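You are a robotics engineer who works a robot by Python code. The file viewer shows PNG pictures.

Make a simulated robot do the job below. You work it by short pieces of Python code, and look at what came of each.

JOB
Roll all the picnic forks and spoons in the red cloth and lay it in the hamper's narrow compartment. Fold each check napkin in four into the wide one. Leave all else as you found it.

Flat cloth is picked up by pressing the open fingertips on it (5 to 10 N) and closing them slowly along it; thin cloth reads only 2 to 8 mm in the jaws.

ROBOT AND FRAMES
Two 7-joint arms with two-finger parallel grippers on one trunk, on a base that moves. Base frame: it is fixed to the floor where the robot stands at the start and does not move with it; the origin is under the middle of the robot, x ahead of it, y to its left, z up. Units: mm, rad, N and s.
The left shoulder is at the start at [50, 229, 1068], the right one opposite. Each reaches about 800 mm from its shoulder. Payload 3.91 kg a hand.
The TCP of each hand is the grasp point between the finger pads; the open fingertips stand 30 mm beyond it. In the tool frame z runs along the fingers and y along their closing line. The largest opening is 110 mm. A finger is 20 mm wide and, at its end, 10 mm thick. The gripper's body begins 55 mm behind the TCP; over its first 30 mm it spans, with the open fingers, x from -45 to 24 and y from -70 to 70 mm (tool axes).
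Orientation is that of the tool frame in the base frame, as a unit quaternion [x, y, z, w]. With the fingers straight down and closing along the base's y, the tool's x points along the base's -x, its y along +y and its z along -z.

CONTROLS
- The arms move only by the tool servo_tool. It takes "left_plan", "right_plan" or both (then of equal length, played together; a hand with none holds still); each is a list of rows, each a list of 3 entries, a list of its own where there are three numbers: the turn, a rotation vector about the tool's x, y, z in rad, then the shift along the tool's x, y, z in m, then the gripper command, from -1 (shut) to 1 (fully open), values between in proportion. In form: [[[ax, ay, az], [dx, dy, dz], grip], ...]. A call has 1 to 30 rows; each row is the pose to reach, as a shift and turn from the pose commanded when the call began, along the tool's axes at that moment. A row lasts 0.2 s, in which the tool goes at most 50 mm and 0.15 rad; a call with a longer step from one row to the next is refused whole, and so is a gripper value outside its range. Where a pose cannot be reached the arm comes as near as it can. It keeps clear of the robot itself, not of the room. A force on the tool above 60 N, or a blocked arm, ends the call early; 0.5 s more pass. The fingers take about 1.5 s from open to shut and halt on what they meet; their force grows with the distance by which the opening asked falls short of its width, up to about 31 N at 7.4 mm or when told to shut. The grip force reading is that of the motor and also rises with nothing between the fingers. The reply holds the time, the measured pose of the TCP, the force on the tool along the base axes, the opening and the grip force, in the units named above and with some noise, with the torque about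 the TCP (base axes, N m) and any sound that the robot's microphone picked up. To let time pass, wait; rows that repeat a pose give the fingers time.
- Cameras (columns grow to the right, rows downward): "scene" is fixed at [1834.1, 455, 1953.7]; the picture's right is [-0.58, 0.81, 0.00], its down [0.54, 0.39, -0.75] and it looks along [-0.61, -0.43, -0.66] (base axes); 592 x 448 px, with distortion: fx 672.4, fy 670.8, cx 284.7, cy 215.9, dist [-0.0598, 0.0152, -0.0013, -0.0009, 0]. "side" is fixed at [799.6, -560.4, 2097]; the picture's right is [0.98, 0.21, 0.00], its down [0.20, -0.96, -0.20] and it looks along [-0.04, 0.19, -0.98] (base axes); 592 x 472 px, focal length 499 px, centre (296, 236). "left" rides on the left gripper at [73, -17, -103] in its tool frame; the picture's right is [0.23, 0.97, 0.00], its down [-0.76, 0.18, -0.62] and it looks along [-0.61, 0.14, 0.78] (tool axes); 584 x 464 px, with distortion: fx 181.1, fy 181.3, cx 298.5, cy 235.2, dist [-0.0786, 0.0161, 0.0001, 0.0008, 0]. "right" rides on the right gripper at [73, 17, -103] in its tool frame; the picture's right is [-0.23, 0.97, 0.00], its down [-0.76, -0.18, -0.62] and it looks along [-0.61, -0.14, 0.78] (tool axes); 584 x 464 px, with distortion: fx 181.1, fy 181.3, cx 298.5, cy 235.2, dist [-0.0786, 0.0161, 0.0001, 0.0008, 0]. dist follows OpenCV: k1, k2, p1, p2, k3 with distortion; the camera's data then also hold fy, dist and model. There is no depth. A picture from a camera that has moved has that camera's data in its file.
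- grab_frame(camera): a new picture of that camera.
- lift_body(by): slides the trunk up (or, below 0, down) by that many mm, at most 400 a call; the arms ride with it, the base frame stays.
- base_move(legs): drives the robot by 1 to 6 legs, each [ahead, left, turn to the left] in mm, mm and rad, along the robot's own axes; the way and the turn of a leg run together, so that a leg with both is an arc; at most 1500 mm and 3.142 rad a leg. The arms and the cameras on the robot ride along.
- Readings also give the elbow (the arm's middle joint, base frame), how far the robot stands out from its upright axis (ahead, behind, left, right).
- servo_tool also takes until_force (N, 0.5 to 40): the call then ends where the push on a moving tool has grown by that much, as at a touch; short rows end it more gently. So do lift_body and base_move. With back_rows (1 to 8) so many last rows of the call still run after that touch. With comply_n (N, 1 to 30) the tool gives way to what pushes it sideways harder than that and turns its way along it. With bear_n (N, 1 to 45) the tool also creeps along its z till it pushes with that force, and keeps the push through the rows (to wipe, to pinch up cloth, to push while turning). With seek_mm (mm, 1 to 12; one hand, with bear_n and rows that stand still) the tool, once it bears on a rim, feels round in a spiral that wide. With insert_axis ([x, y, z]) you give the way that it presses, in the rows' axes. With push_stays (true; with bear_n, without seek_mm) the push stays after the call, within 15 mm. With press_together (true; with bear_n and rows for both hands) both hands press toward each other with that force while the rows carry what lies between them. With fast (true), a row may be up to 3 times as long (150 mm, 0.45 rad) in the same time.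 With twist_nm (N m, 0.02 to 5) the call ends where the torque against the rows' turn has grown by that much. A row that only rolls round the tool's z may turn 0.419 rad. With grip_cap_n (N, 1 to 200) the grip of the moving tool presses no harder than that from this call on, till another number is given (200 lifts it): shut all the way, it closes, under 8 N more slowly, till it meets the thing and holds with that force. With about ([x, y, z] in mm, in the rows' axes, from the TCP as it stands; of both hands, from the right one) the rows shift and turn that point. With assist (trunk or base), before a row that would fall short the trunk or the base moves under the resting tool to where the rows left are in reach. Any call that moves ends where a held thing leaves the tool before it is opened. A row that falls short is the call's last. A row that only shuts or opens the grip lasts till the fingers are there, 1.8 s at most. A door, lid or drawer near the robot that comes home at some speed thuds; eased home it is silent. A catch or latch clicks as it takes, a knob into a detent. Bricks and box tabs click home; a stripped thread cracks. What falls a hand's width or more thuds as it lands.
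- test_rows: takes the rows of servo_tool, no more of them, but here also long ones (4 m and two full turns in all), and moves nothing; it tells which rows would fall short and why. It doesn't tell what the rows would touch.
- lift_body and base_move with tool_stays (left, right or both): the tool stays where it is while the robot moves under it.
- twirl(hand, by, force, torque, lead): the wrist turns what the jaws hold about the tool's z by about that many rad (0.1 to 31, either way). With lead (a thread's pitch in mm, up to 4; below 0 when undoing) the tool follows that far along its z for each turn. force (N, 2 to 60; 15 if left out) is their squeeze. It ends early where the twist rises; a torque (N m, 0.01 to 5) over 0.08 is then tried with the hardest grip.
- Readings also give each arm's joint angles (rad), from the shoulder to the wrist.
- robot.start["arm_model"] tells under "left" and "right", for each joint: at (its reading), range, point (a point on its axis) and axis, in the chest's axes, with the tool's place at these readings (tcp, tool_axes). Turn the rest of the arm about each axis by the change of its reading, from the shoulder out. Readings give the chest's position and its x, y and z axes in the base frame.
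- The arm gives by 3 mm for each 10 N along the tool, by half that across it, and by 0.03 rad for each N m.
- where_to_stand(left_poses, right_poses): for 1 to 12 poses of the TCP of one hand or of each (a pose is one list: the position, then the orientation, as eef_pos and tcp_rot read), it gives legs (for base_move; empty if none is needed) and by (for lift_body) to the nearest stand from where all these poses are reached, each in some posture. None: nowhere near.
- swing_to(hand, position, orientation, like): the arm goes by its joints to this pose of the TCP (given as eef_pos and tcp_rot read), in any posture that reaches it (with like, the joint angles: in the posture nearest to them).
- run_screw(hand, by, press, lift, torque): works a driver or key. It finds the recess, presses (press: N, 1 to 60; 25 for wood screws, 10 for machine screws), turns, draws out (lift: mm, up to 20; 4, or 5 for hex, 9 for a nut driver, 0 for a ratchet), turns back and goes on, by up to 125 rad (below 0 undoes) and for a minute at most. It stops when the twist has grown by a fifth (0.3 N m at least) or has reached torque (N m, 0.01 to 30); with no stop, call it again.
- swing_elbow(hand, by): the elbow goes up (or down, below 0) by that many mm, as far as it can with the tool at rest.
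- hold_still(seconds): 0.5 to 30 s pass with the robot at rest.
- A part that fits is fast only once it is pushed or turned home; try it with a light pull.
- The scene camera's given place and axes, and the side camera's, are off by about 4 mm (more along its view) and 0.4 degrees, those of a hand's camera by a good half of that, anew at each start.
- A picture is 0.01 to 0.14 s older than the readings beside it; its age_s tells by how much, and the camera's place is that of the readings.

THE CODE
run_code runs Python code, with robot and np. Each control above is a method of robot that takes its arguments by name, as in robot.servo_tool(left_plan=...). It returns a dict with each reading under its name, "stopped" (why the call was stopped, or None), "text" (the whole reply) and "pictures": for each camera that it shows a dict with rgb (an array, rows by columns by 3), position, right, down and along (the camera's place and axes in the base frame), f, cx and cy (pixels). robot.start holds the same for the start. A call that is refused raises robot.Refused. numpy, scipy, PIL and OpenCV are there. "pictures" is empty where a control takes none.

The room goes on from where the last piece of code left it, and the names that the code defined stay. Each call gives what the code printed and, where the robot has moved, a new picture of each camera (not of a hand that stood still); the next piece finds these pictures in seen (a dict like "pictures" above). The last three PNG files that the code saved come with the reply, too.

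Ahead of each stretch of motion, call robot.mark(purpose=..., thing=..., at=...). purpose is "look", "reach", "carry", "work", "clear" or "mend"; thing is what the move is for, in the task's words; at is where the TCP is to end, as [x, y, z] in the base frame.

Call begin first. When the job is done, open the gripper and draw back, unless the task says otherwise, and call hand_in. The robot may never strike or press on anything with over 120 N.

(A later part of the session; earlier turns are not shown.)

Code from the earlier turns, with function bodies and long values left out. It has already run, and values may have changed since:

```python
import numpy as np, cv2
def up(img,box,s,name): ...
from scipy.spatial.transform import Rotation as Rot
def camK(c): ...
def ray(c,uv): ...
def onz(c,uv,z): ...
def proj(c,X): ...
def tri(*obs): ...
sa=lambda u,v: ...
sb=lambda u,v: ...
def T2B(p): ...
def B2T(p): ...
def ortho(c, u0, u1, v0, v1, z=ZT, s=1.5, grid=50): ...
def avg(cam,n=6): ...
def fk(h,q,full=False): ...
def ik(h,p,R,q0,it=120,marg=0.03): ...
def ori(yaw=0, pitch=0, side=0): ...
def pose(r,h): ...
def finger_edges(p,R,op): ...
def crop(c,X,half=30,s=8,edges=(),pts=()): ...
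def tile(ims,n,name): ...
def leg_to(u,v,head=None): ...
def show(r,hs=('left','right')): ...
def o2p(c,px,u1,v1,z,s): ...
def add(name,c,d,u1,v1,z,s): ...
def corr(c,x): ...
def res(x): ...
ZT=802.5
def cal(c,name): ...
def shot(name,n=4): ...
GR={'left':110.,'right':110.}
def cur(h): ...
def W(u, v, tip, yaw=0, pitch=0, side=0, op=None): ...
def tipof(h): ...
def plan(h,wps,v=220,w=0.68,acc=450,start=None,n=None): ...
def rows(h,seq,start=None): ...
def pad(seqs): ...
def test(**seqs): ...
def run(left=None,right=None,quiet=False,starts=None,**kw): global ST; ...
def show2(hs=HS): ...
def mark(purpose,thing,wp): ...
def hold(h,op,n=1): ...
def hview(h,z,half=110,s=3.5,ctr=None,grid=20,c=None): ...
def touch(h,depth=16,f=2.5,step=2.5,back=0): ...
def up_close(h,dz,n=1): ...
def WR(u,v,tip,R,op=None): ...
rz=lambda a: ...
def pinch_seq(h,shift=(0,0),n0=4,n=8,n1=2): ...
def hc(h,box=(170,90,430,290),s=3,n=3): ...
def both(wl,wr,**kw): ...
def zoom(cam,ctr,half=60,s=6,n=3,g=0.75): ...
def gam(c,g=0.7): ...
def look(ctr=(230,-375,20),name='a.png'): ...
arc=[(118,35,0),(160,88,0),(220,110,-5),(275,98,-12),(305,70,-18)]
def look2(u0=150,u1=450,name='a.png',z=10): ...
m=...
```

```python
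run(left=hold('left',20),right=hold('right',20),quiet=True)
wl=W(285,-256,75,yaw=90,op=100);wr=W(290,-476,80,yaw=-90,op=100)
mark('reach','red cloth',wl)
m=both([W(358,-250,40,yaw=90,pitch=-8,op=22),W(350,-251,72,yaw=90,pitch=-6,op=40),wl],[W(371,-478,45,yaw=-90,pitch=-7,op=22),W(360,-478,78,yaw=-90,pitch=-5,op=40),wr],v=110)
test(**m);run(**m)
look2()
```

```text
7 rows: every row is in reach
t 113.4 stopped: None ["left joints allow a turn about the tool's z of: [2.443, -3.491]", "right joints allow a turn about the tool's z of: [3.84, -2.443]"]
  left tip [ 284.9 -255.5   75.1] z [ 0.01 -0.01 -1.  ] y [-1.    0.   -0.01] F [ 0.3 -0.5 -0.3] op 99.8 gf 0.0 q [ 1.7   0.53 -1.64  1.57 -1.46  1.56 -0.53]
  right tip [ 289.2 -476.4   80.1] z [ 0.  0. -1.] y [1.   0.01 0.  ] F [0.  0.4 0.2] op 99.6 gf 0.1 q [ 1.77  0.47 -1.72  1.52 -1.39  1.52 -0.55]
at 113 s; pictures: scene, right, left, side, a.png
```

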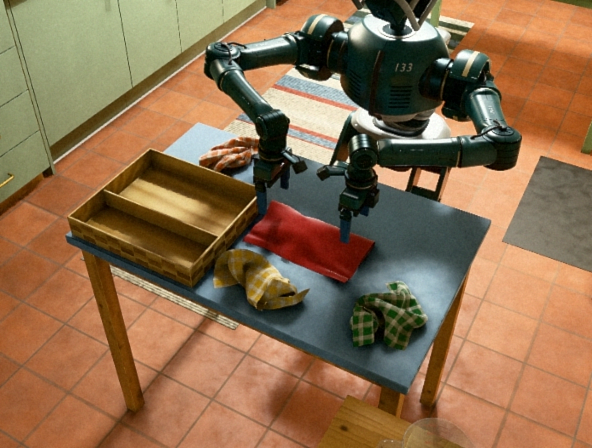

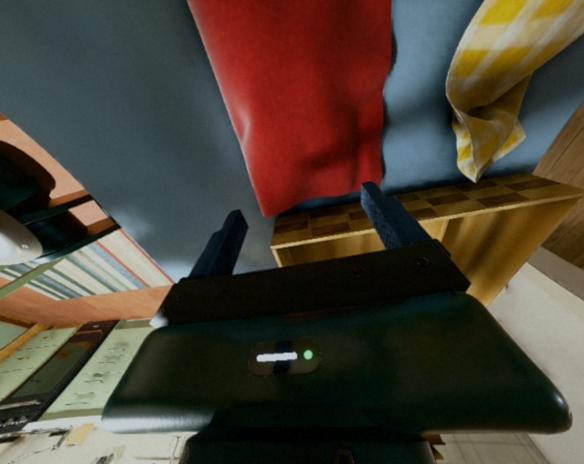

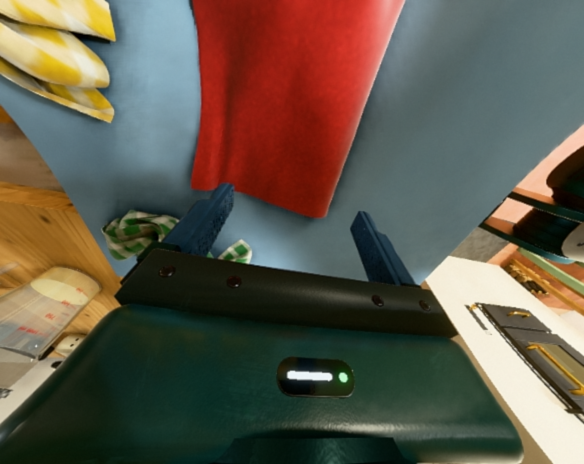

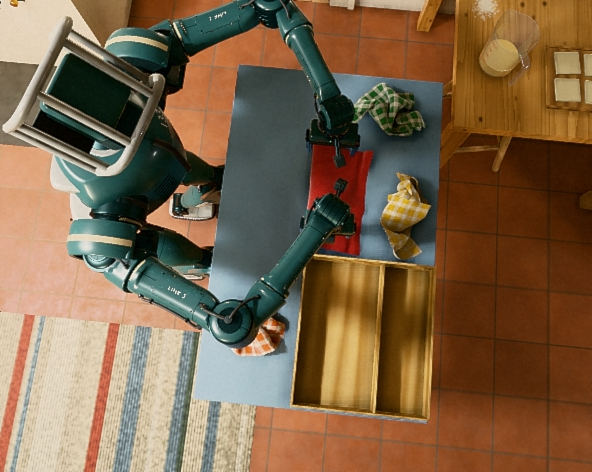

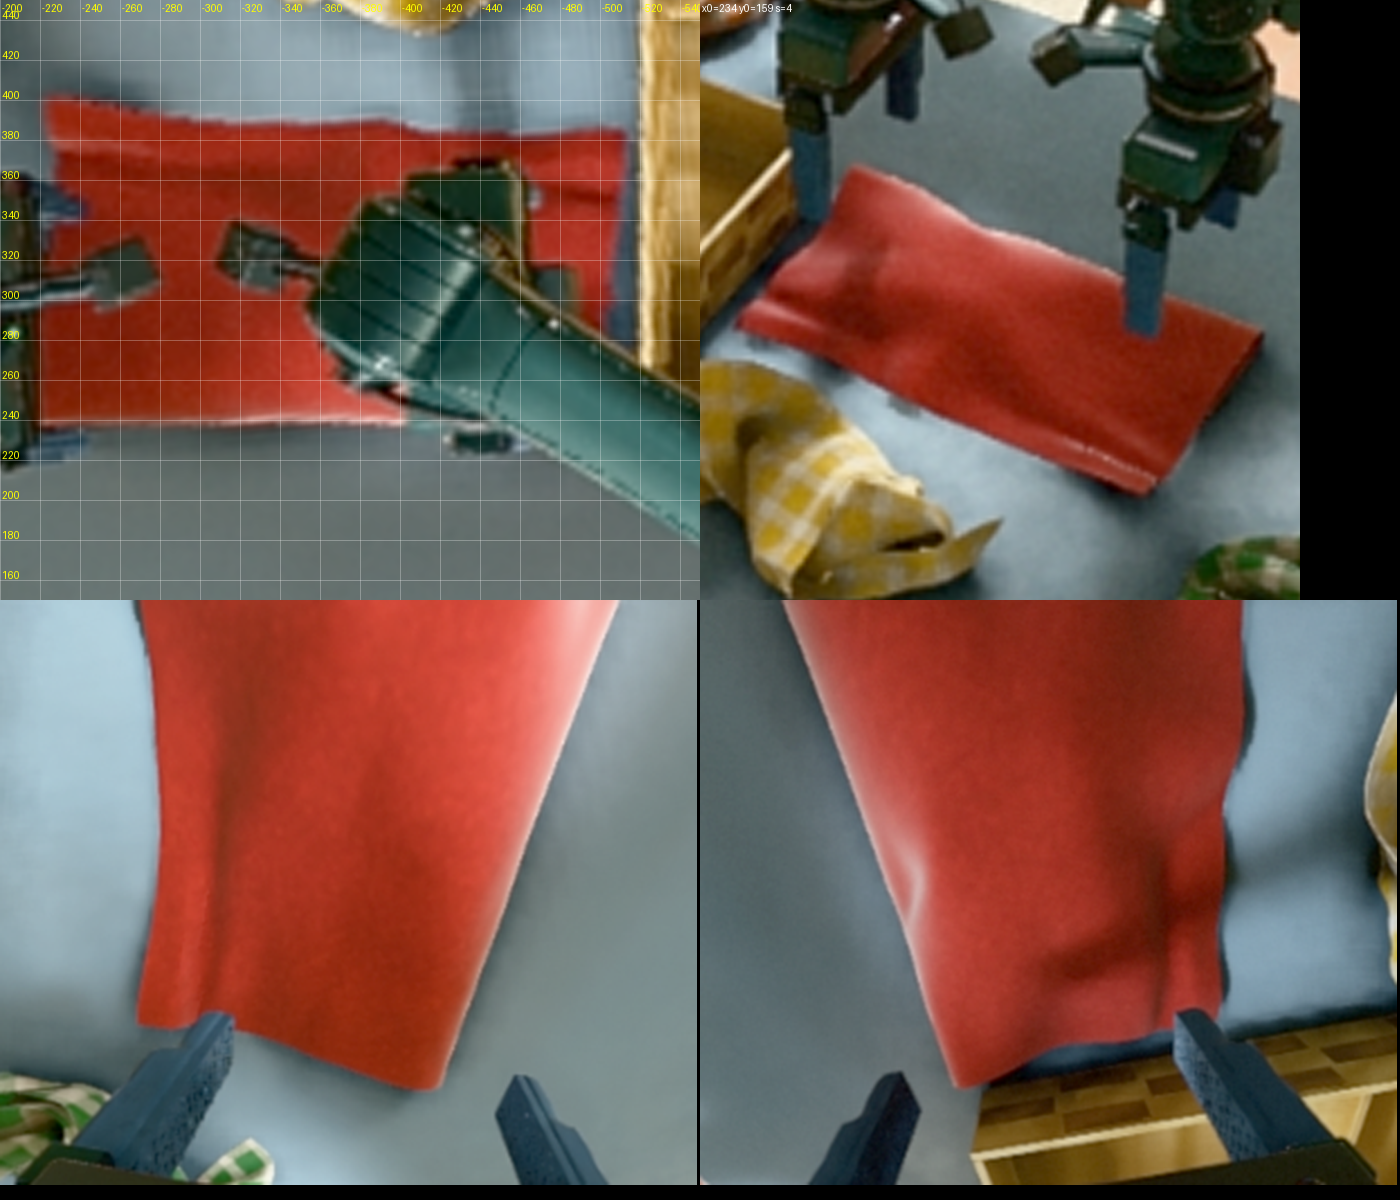

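```python
def V(h,u,v,tip,pitch=0,lean=20,op=None):
    sg=1 if h=='left' else -1
    R=Rot.from_euler('y',-pitch,degrees=True).as_matrix()@ori(90*sg,0,-sg*lean);return WR(u,v,tip,R,op)
wl=V('left',273,-312,3.5,op=96);wr=V('right',287,-430,6,op=110)
mark('reach','red cloth',wl)
m=both([V('left',274,-296,50,op=96),V('left',273,-310,14,op=96)],[V('right',287,-446,55,op=110),V('right',287,-432,17,op=110)],v=90)
test(**m);run(**m)
tile([hview('left',8,half=110,s=3),hview('right',15,half=110,s=3),zoom('scene',(300,-370,20),75,4),zoom('side',(300,-370,20),75,4)],2,'a.png')
```

```text
6 rows: every row is in reach
t 115.0 stopped: None ["left joints allow a turn about the tool's z of: [2.443, -3.491]", "right joints allow a turn about the tool's z of: [3.665, -2.269]"]
  left tip [ 273.  -309.9   13.5] z [-0.   -0.33 -0.94] y [-1.  0. -0.] F [ 0.6 -0.2  0.7] op 97.0 gf 0.0 q [ 1.49  0.6  -1.57  1.64 -1.46  1.24 -0.56]
  right tip [ 287.6 -431.7   16.9] z [ 0.    0.34 -0.94] y [ 1. -0.  0.] F [0.  0.  0.6] op 109.7 gf 0.0 q [ 1.55  0.55 -1.65  1.56 -1.39  1.19 -0.61]
at 115 s; pictures: scene, right, left, side, a.png
```

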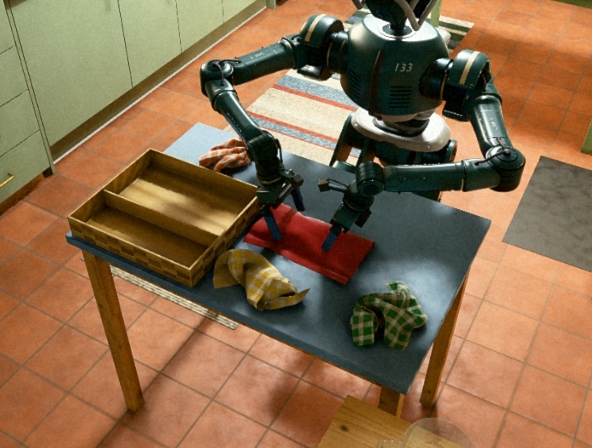

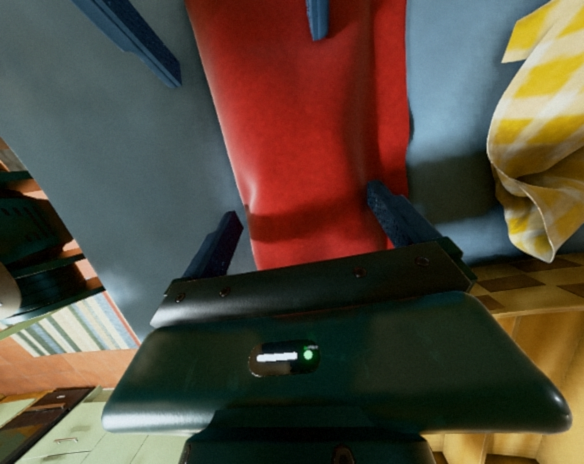

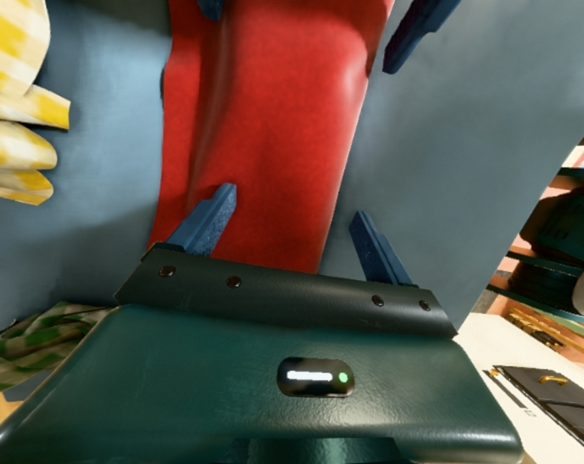

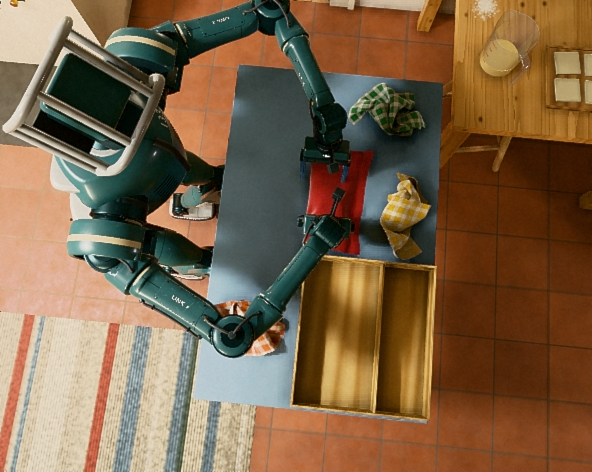

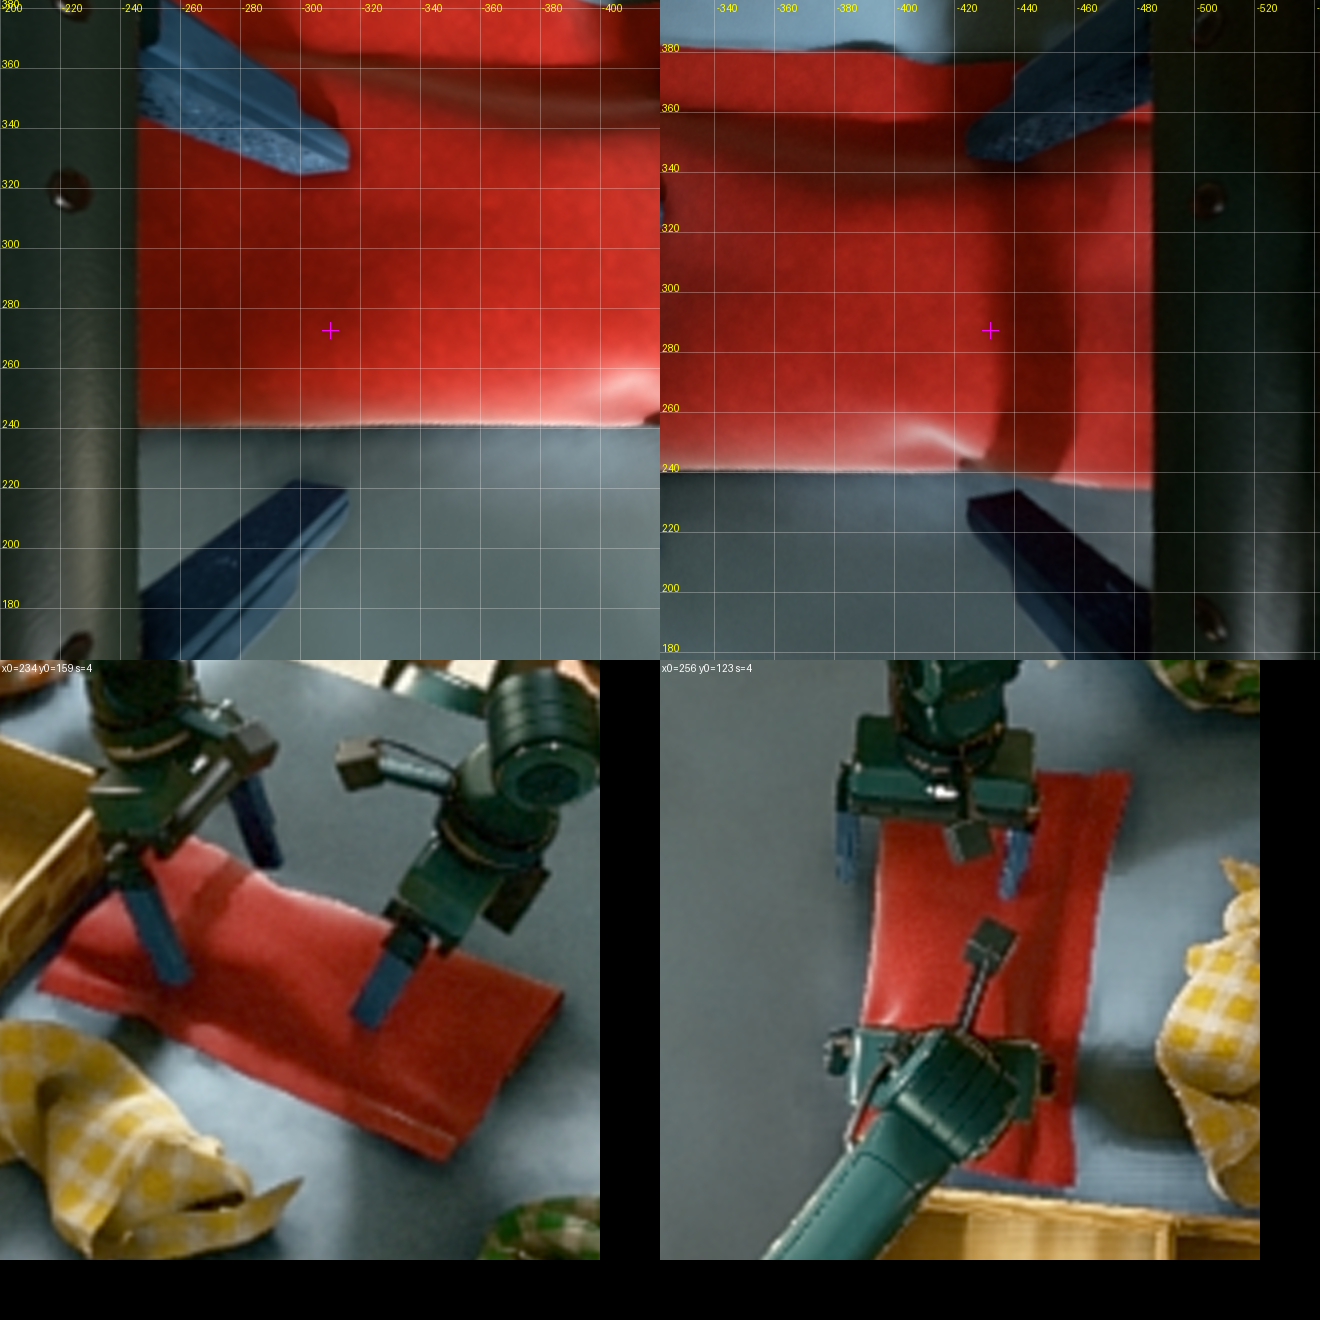

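```python
run(**both([V('left',274,-313,3.5,op=96)],[V('right',288,-430,6.5,op=110)],v=25),until_force=5)
def close_seq(h,du,g1,n=10,tail=3):
    p,R=cur(h);g0=GR[h]
    return [(p+np.array([du,0,0])*(i+1)/n,R,g0+(g1-g0)*(i+1)/n) for i in range(n)]+[(p+[du,0,0],R,0.)]*tail
mark('work','red cloth',V('left',290,-313,3.5))
run(left=close_seq('left',16,28),right=close_seq('right',12,50),grip_cap_n=16)
look2()
```

```text
t 116.5 stopped: None ["left joints allow a turn about the tool's z of: [2.443, -3.491]", "right joints allow a turn about the tool's z of: [3.665, -2.269]"]
  left tip [ 273.5 -312.9    3.3] z [-0.   -0.35 -0.94] y [-1. -0.  0.] F [ 0.2 -0.3  0.3] op 97.0 gf 0.1 q [ 1.46  0.6  -1.58  1.64 -1.48  1.21 -0.56]
  right tip [ 287.9 -430.5    6.5] z [-0.    0.34 -0.94] y [ 1. -0. -0.] F [-0.1  0.1  1. ] op 109.7 gf 0.3 q [ 1.53  0.55 -1.66  1.56 -1.4   1.18 -0.61]
t 121.9 stopped: None ["left joints allow a turn about the tool's z of: [2.269, -3.665]", "right joints allow a turn about the tool's z of: [4.014, -2.269]"]
  left tip [ 289.5 -313.3    4.6] z [ 0.   -0.35 -0.94] y [-1. -0.  0.] F [-0.6 -0.5  2.2] op 15.3 gf 15.4 q [ 1.46  0.57 -1.56  1.56 -1.46  1.22 -0.61]
  right tip [ 300.1 -430.5    6.8] z [-0.    0.34 -0.94] y [ 1. -0. -0.] F [0.7 0.4 2.8] op 26.0 gf 15.6 q [ 1.53  0.52 -1.64  1.49 -1.39  1.19 -0.65]
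at 122 s; pictures: scene, right, left, side, a.png
```

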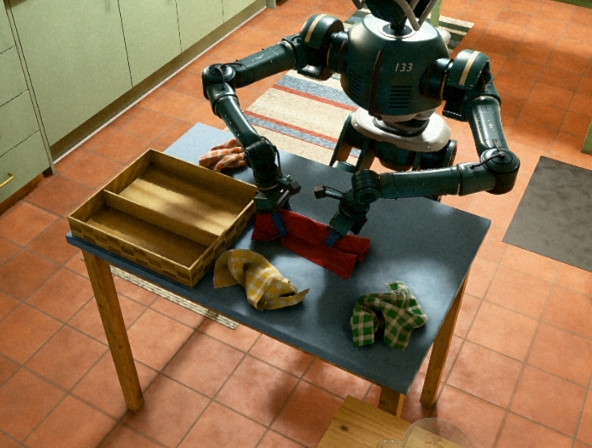

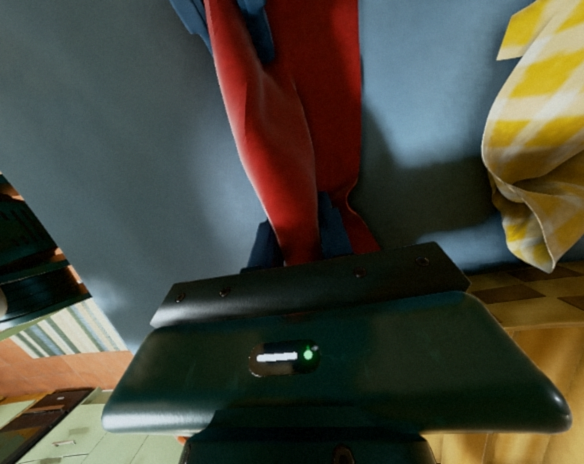

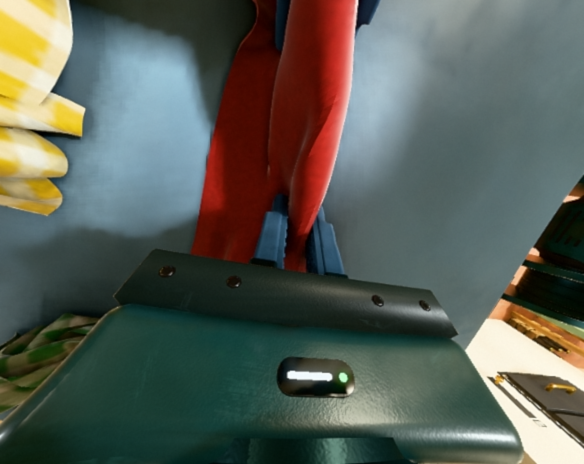

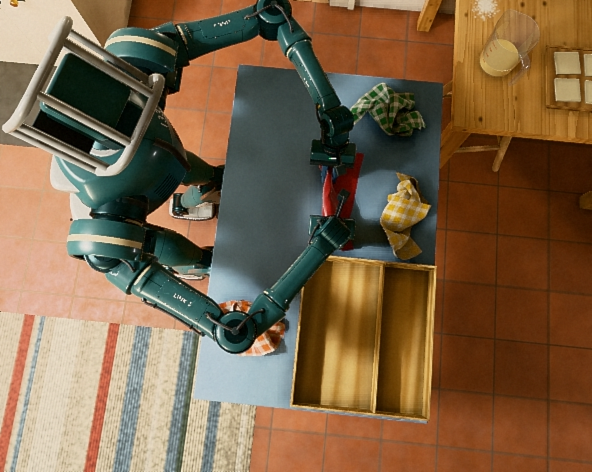

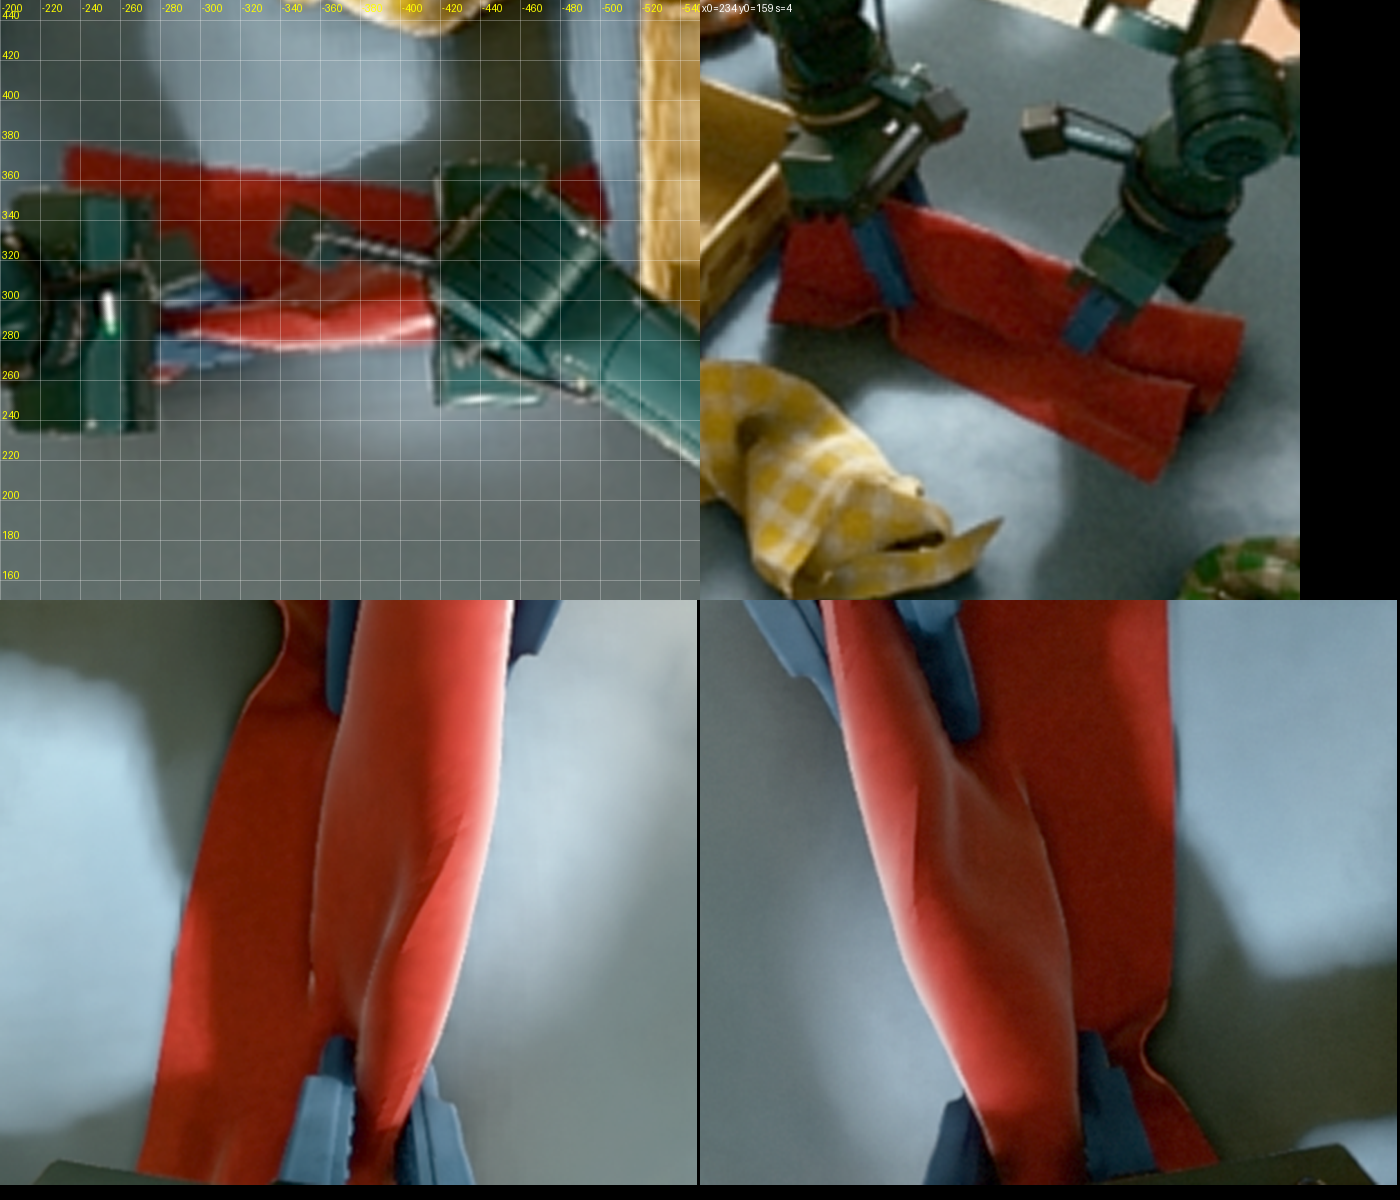

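```python
mark('carry','red cloth',V('left',305,-313,135,pitch=8))
run(**both([V('left',292,-313,40),V('left',305,-313,135,pitch=8)],[V('right',301,-430,42),V('right',312,-430,137,pitch=8)],v=70,acc=150))
tile([zoom('scene',(300,-370,70),85,4),zoom('side',(300,-370,70),85,4),hc('left',(130,0,440,260),2.2),hc('right',(150,0,460,260),2.2)],2,'a.png')
```

```text
t 124.6 stopped: None ["left joints allow a turn about the tool's z of: [2.443, -4.014]", "right joints allow a turn about the tool's z of: [3.665, -2.443]"]
  left tip [ 305.3 -312.6  133.6] z [ 0.13 -0.33 -0.93] y [-0.99  0.   -0.14] F [-1.6  1.8 -2. ] op 7.5 gf 15.2 q [ 1.67  0.57 -1.46  1.6  -1.42  1.38 -0.56]
  right tip [ 312.2 -430.9  136.4] z [ 0.13  0.34 -0.93] y [ 0.99 -0.    0.14] F [ 1.7 -1.9 -0.5] op 15.9 gf 14.2 q [ 1.75  0.55 -1.56  1.55 -1.35  1.31 -0.59]
at 125 s; pictures: scene, right, left, side, a.png
```

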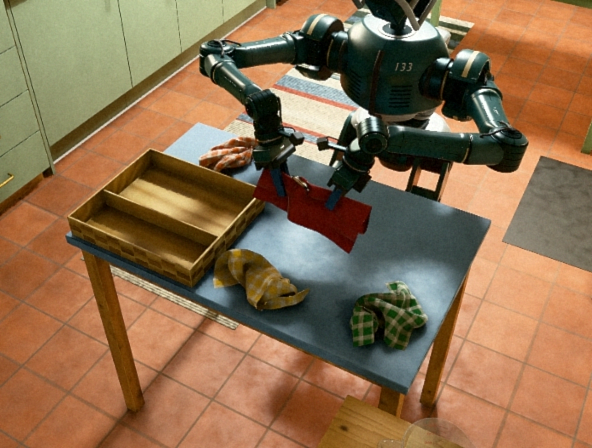

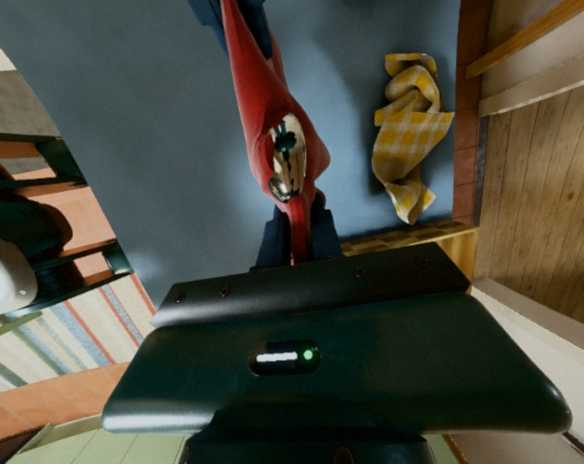

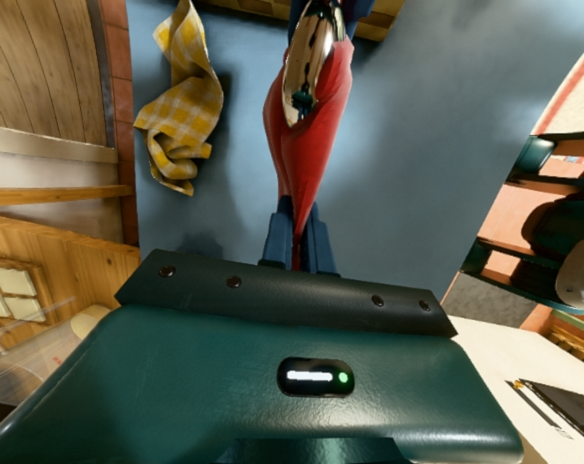

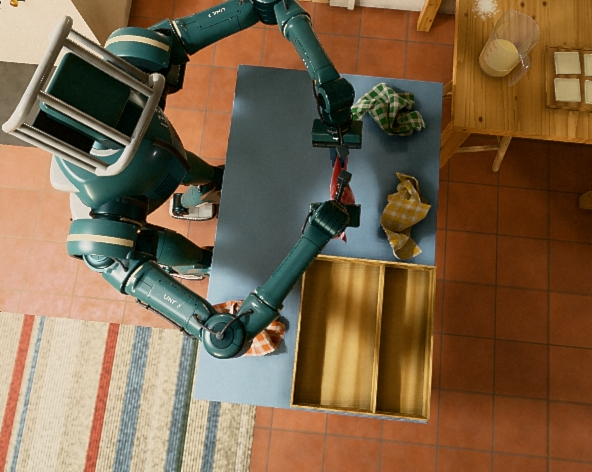

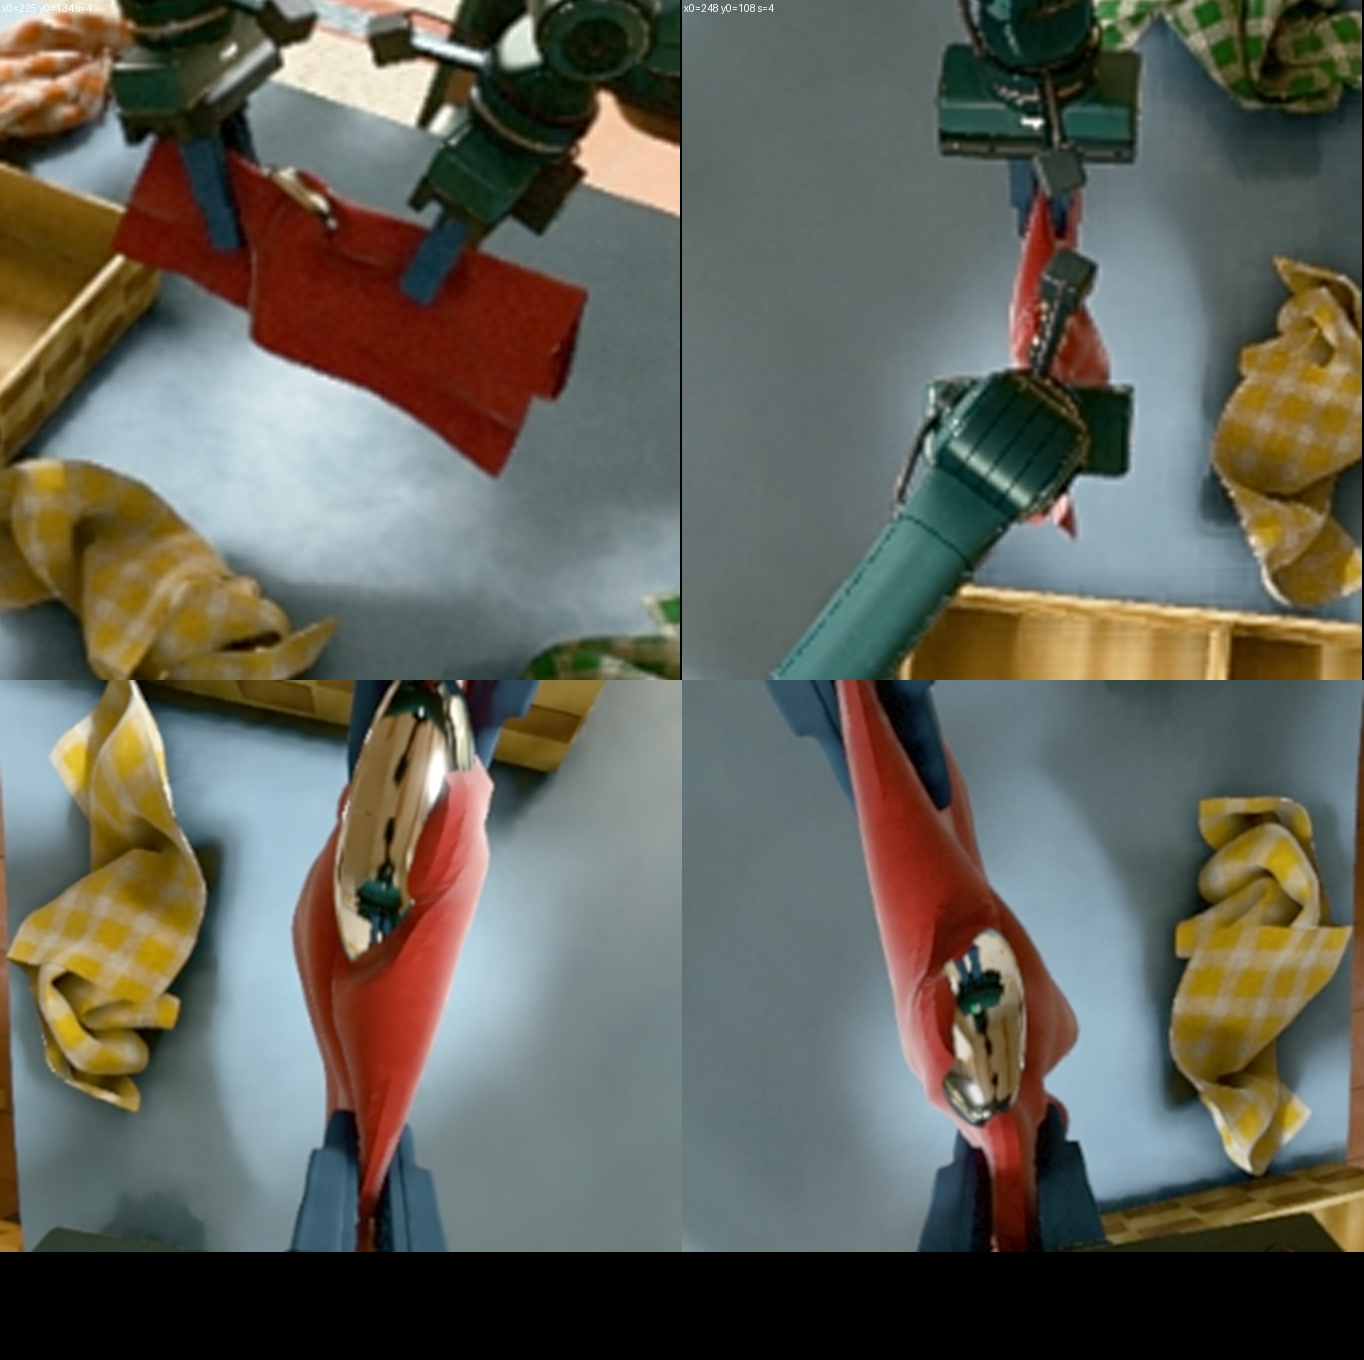

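```python
Ll=shot('left',4);Rr=shot('right',4);C=shot('scene',8)
tile([hc('left',(230,0,390,200),4),hc('right',(220,60,380,260),4)],2,'a.png')
zoom('scene',(305,-370,140),70,8,n=8,g=0.6).save('b.png')
print(B2T(tri((Ll,(290,126)),(Rr,(291,113)))[0])-[0,0,ZT])
```

```text
[ 321.46 -366.45  149.9 ]
at 125 s; pictures: a.png, b.png
```

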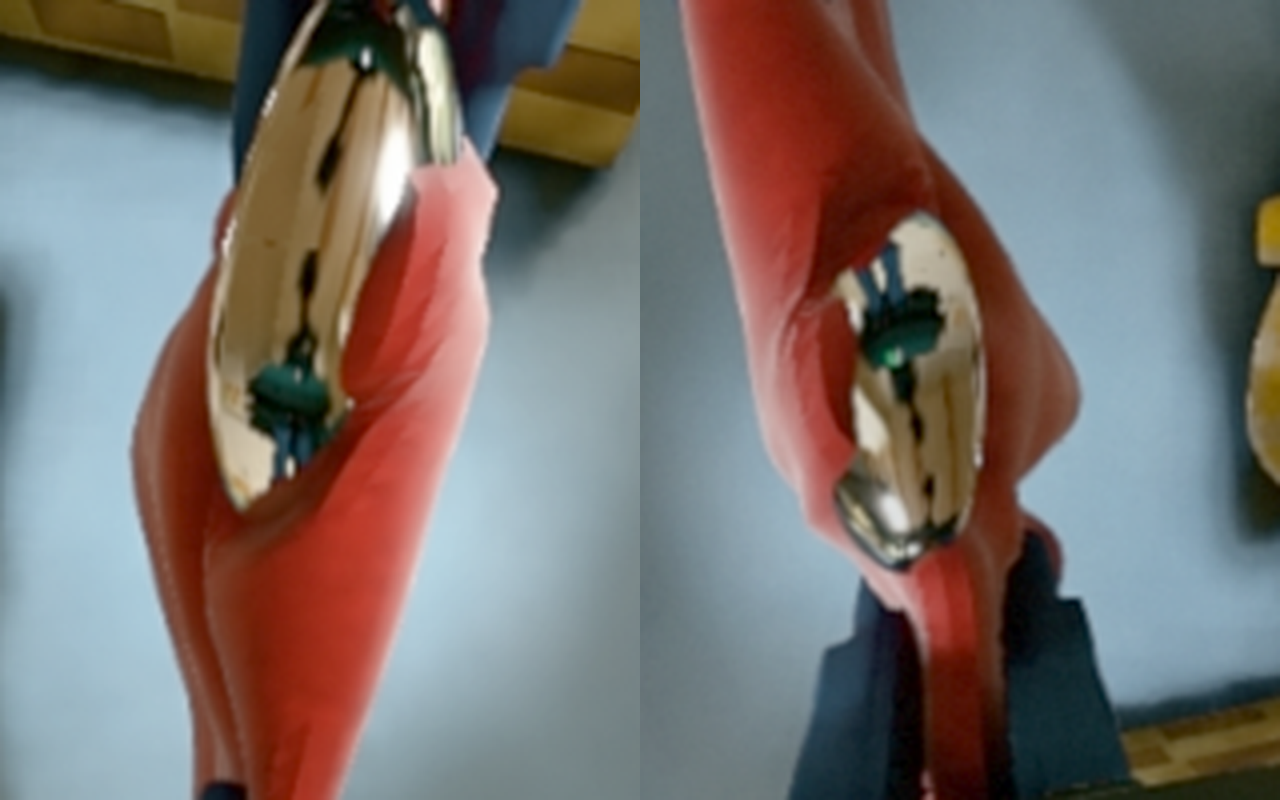

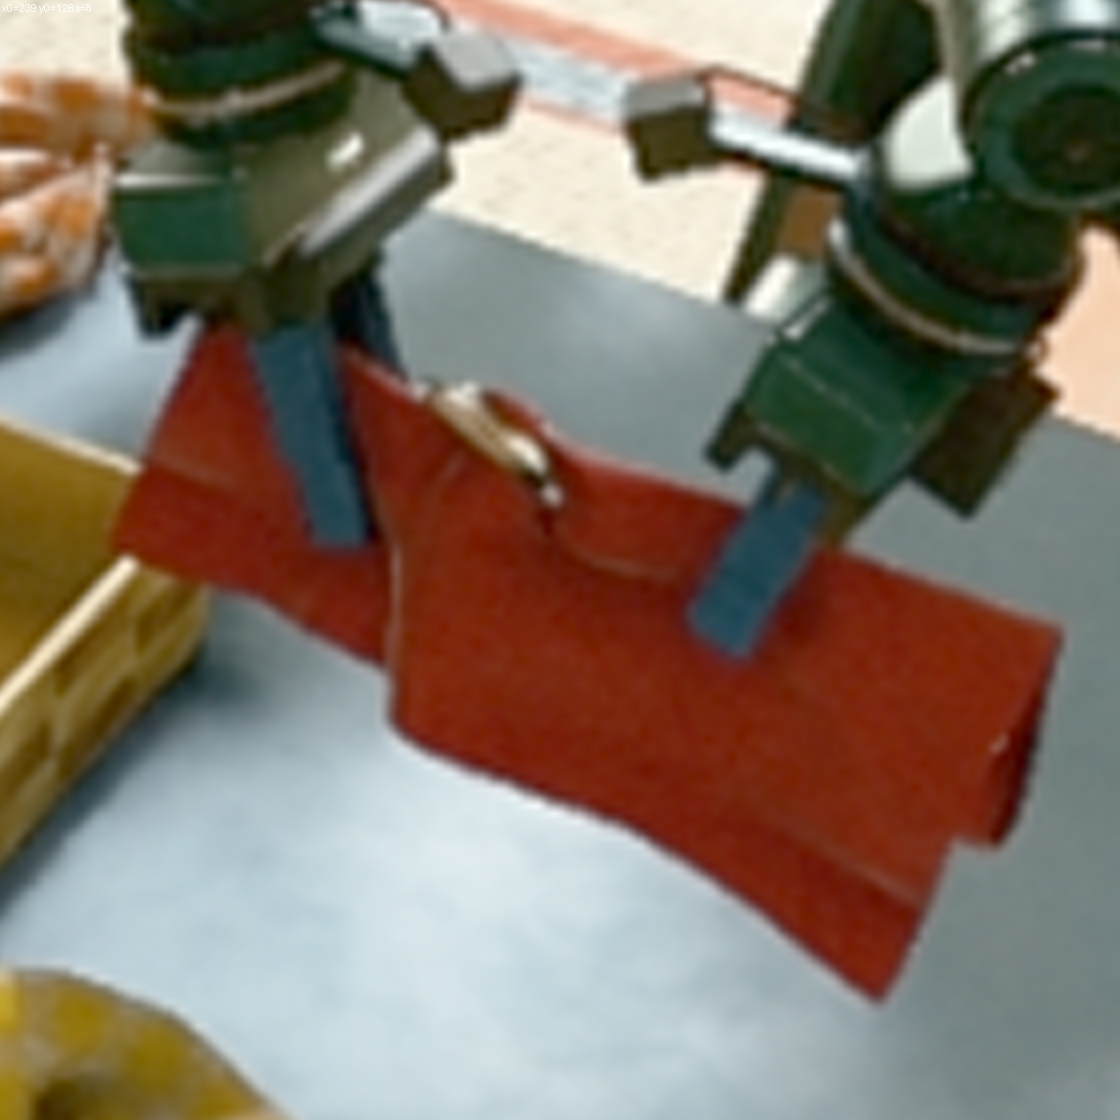

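```python
mark('mend','red cloth',V('left',250,-313,14))
run(**both([V('left',300,-313,70,pitch=4),V('left',262,-313,34),V('left',252,-313,24)],[V('right',306,-430,72,pitch=4),V('right',267,-430,36),V('right',257,-430,26)],v=80,acc=200),quiet=True)
run(**both([V('left',250,-313,10)],[V('right',255,-430,12)],v=20),until_force=4)
pl,Rl=cur('left');pr,Rr_=cur('right')
run(left=[(pl,Rl,g) for g in(20,35,50,62)],right=[(pr,Rr_,g) for g in(28,42,56,70)],quiet=True)
run(**both([V('left',250,-290,85,op=62,lean=14)],[V('right',255,-453,90,op=70,lean=14)],v=100))
tile([zoom('scene',(260,-370,20),85,4),zoom('side',(260,-370,20),85,4),hc('left',(130,0,440,260),2.2),hc('right',(150,0,460,260),2.2)],2,'a.png')
```

```text
t 128.5 stopped: stopped in row 3 (right hand): the force on the tool changed by as much as was asked; the commanded pose now lies on the row's line, as far along as the tool got ["left joints allow a turn about the tool's z of: [2.443, -3.491]", "right joints allow a turn about the tool's z of: [4.014, -2.443]", "stopped in row 3 (right hand): the force on the tool changed by as much as was asked; the commanded pose now lies on the row's line, as far along as the tool got"]
  left tip [ 252.1 -312.9   28.4] z [ 0.   -0.34 -0.94] y [-1.  0. -0.] F [-2.6  1.8  3.8] op 7.5 gf 14.8 q [ 1.5   0.63 -1.56  1.74 -1.47  1.24 -0.49]
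  right tip [ 259.3 -431.3   30.5] z [ 0.01  0.34 -0.94] y [ 1.   -0.    0.01] F [ 2.5 -2.8  1. ] op 15.1 gf 15.2 q [ 1.58  0.61 -1.66  1.71 -1.41  1.18 -0.51]
t 132.6 stopped: None ["left joints allow a turn about the tool's z of: [2.443, -3.491]", "right joints allow a turn about the tool's z of: [4.014, -2.443]"]
  left tip [ 250.6 -292.3   82.8] z [-0.   -0.25 -0.97] y [-1.   -0.    0.01] F [ 0.2 -0.4  0.1] op 62.4 gf 0.1 q [ 1.62  0.63 -1.52  1.74 -1.4   1.42 -0.45]
  right tip [ 255.  -452.5   89.4] z [-0.01  0.24 -0.97] y [ 1.   -0.   -0.01] F [ 0.1 -0.1  0.2] op 69.7 gf 0.2 q [ 1.71  0.6  -1.62  1.7  -1.33  1.38 -0.49]
at 133 s; pictures: scene, right, left, side, a.png
```

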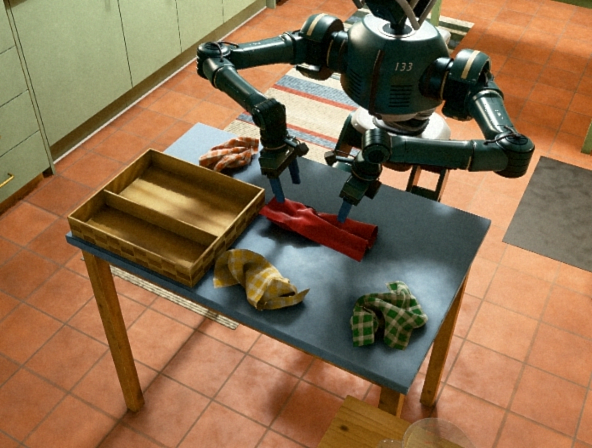

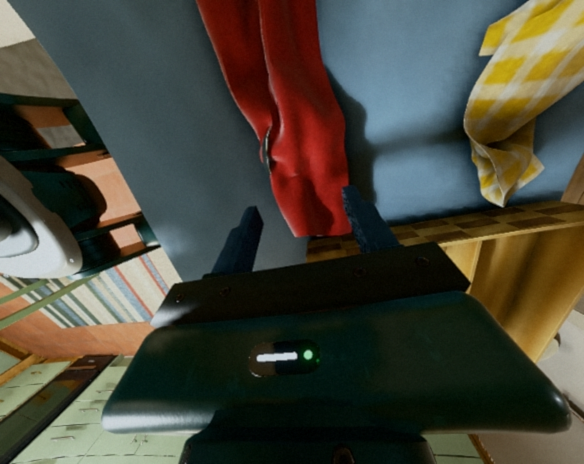

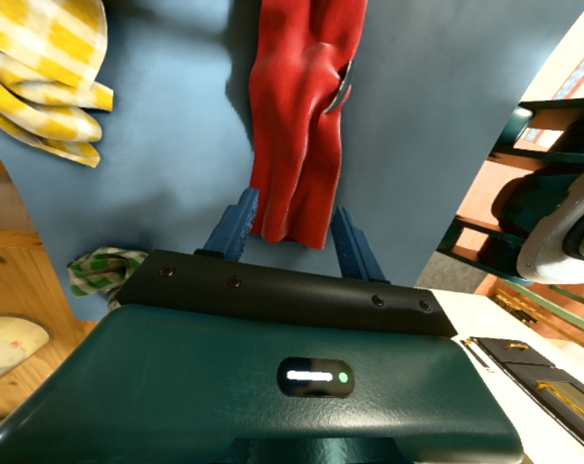

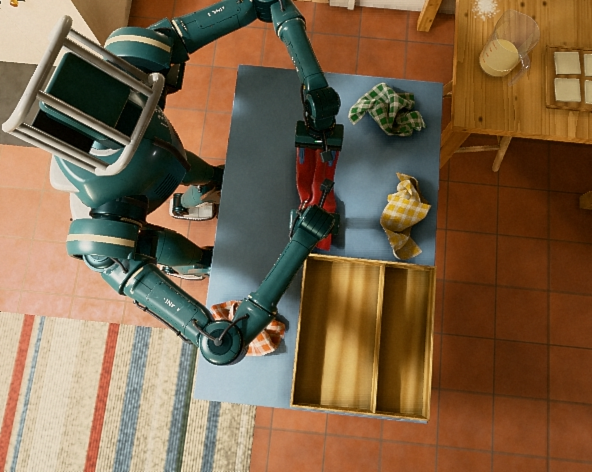

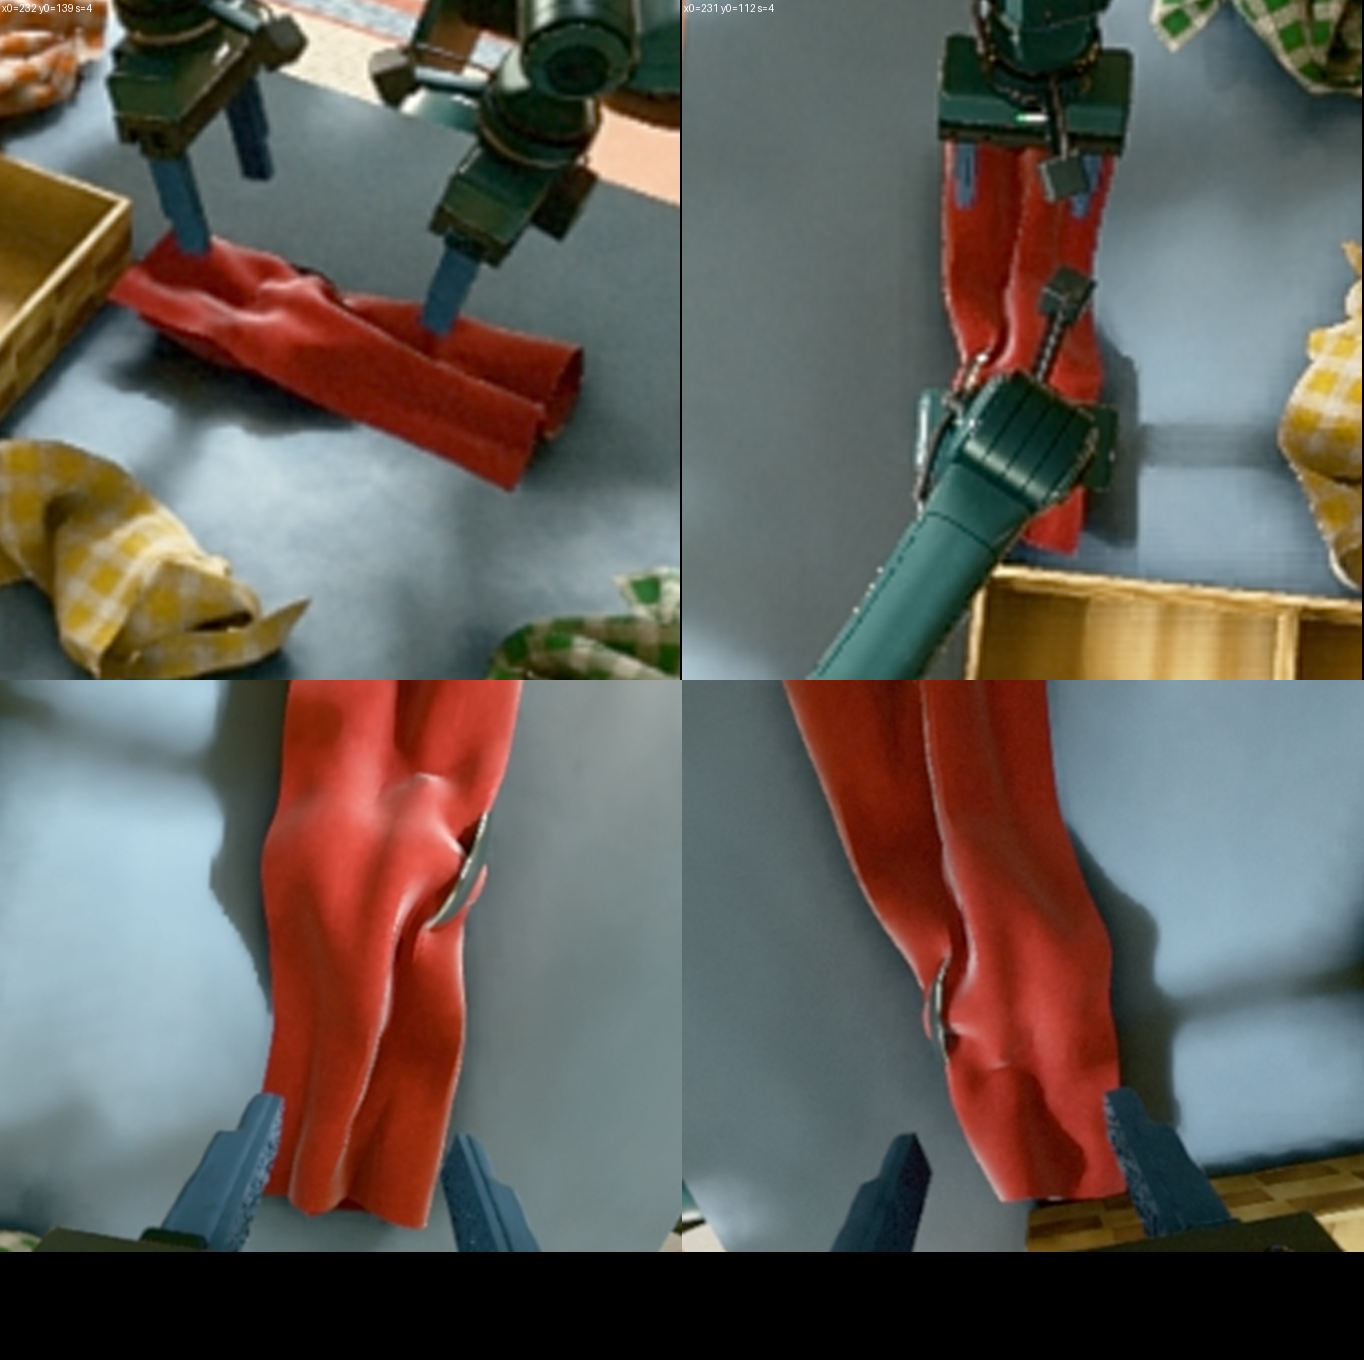

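```python
Ll=shot('left',5);Rr=shot('right',5);C=shot('scene',8);S=shot('side',8)
tile([ortho(gam(Ll,.6),170,350,-530,-200,z=ZT+20,s=4,grid=20),ortho(gam(Rr,.5),170,350,-530,-200,z=ZT+20,s=4,grid=20)],1,'a.png')
tile([hc('left',(290,20,390,140),7,n=5),hc('right',(220,90,320,210),7,n=5)],2,'b.png')
zoom('scene',(260,-370,20),70,8,n=8,g=0.6).save('c.png')
```

```text
at 133 s; pictures: a.png, b.png, c.png
```

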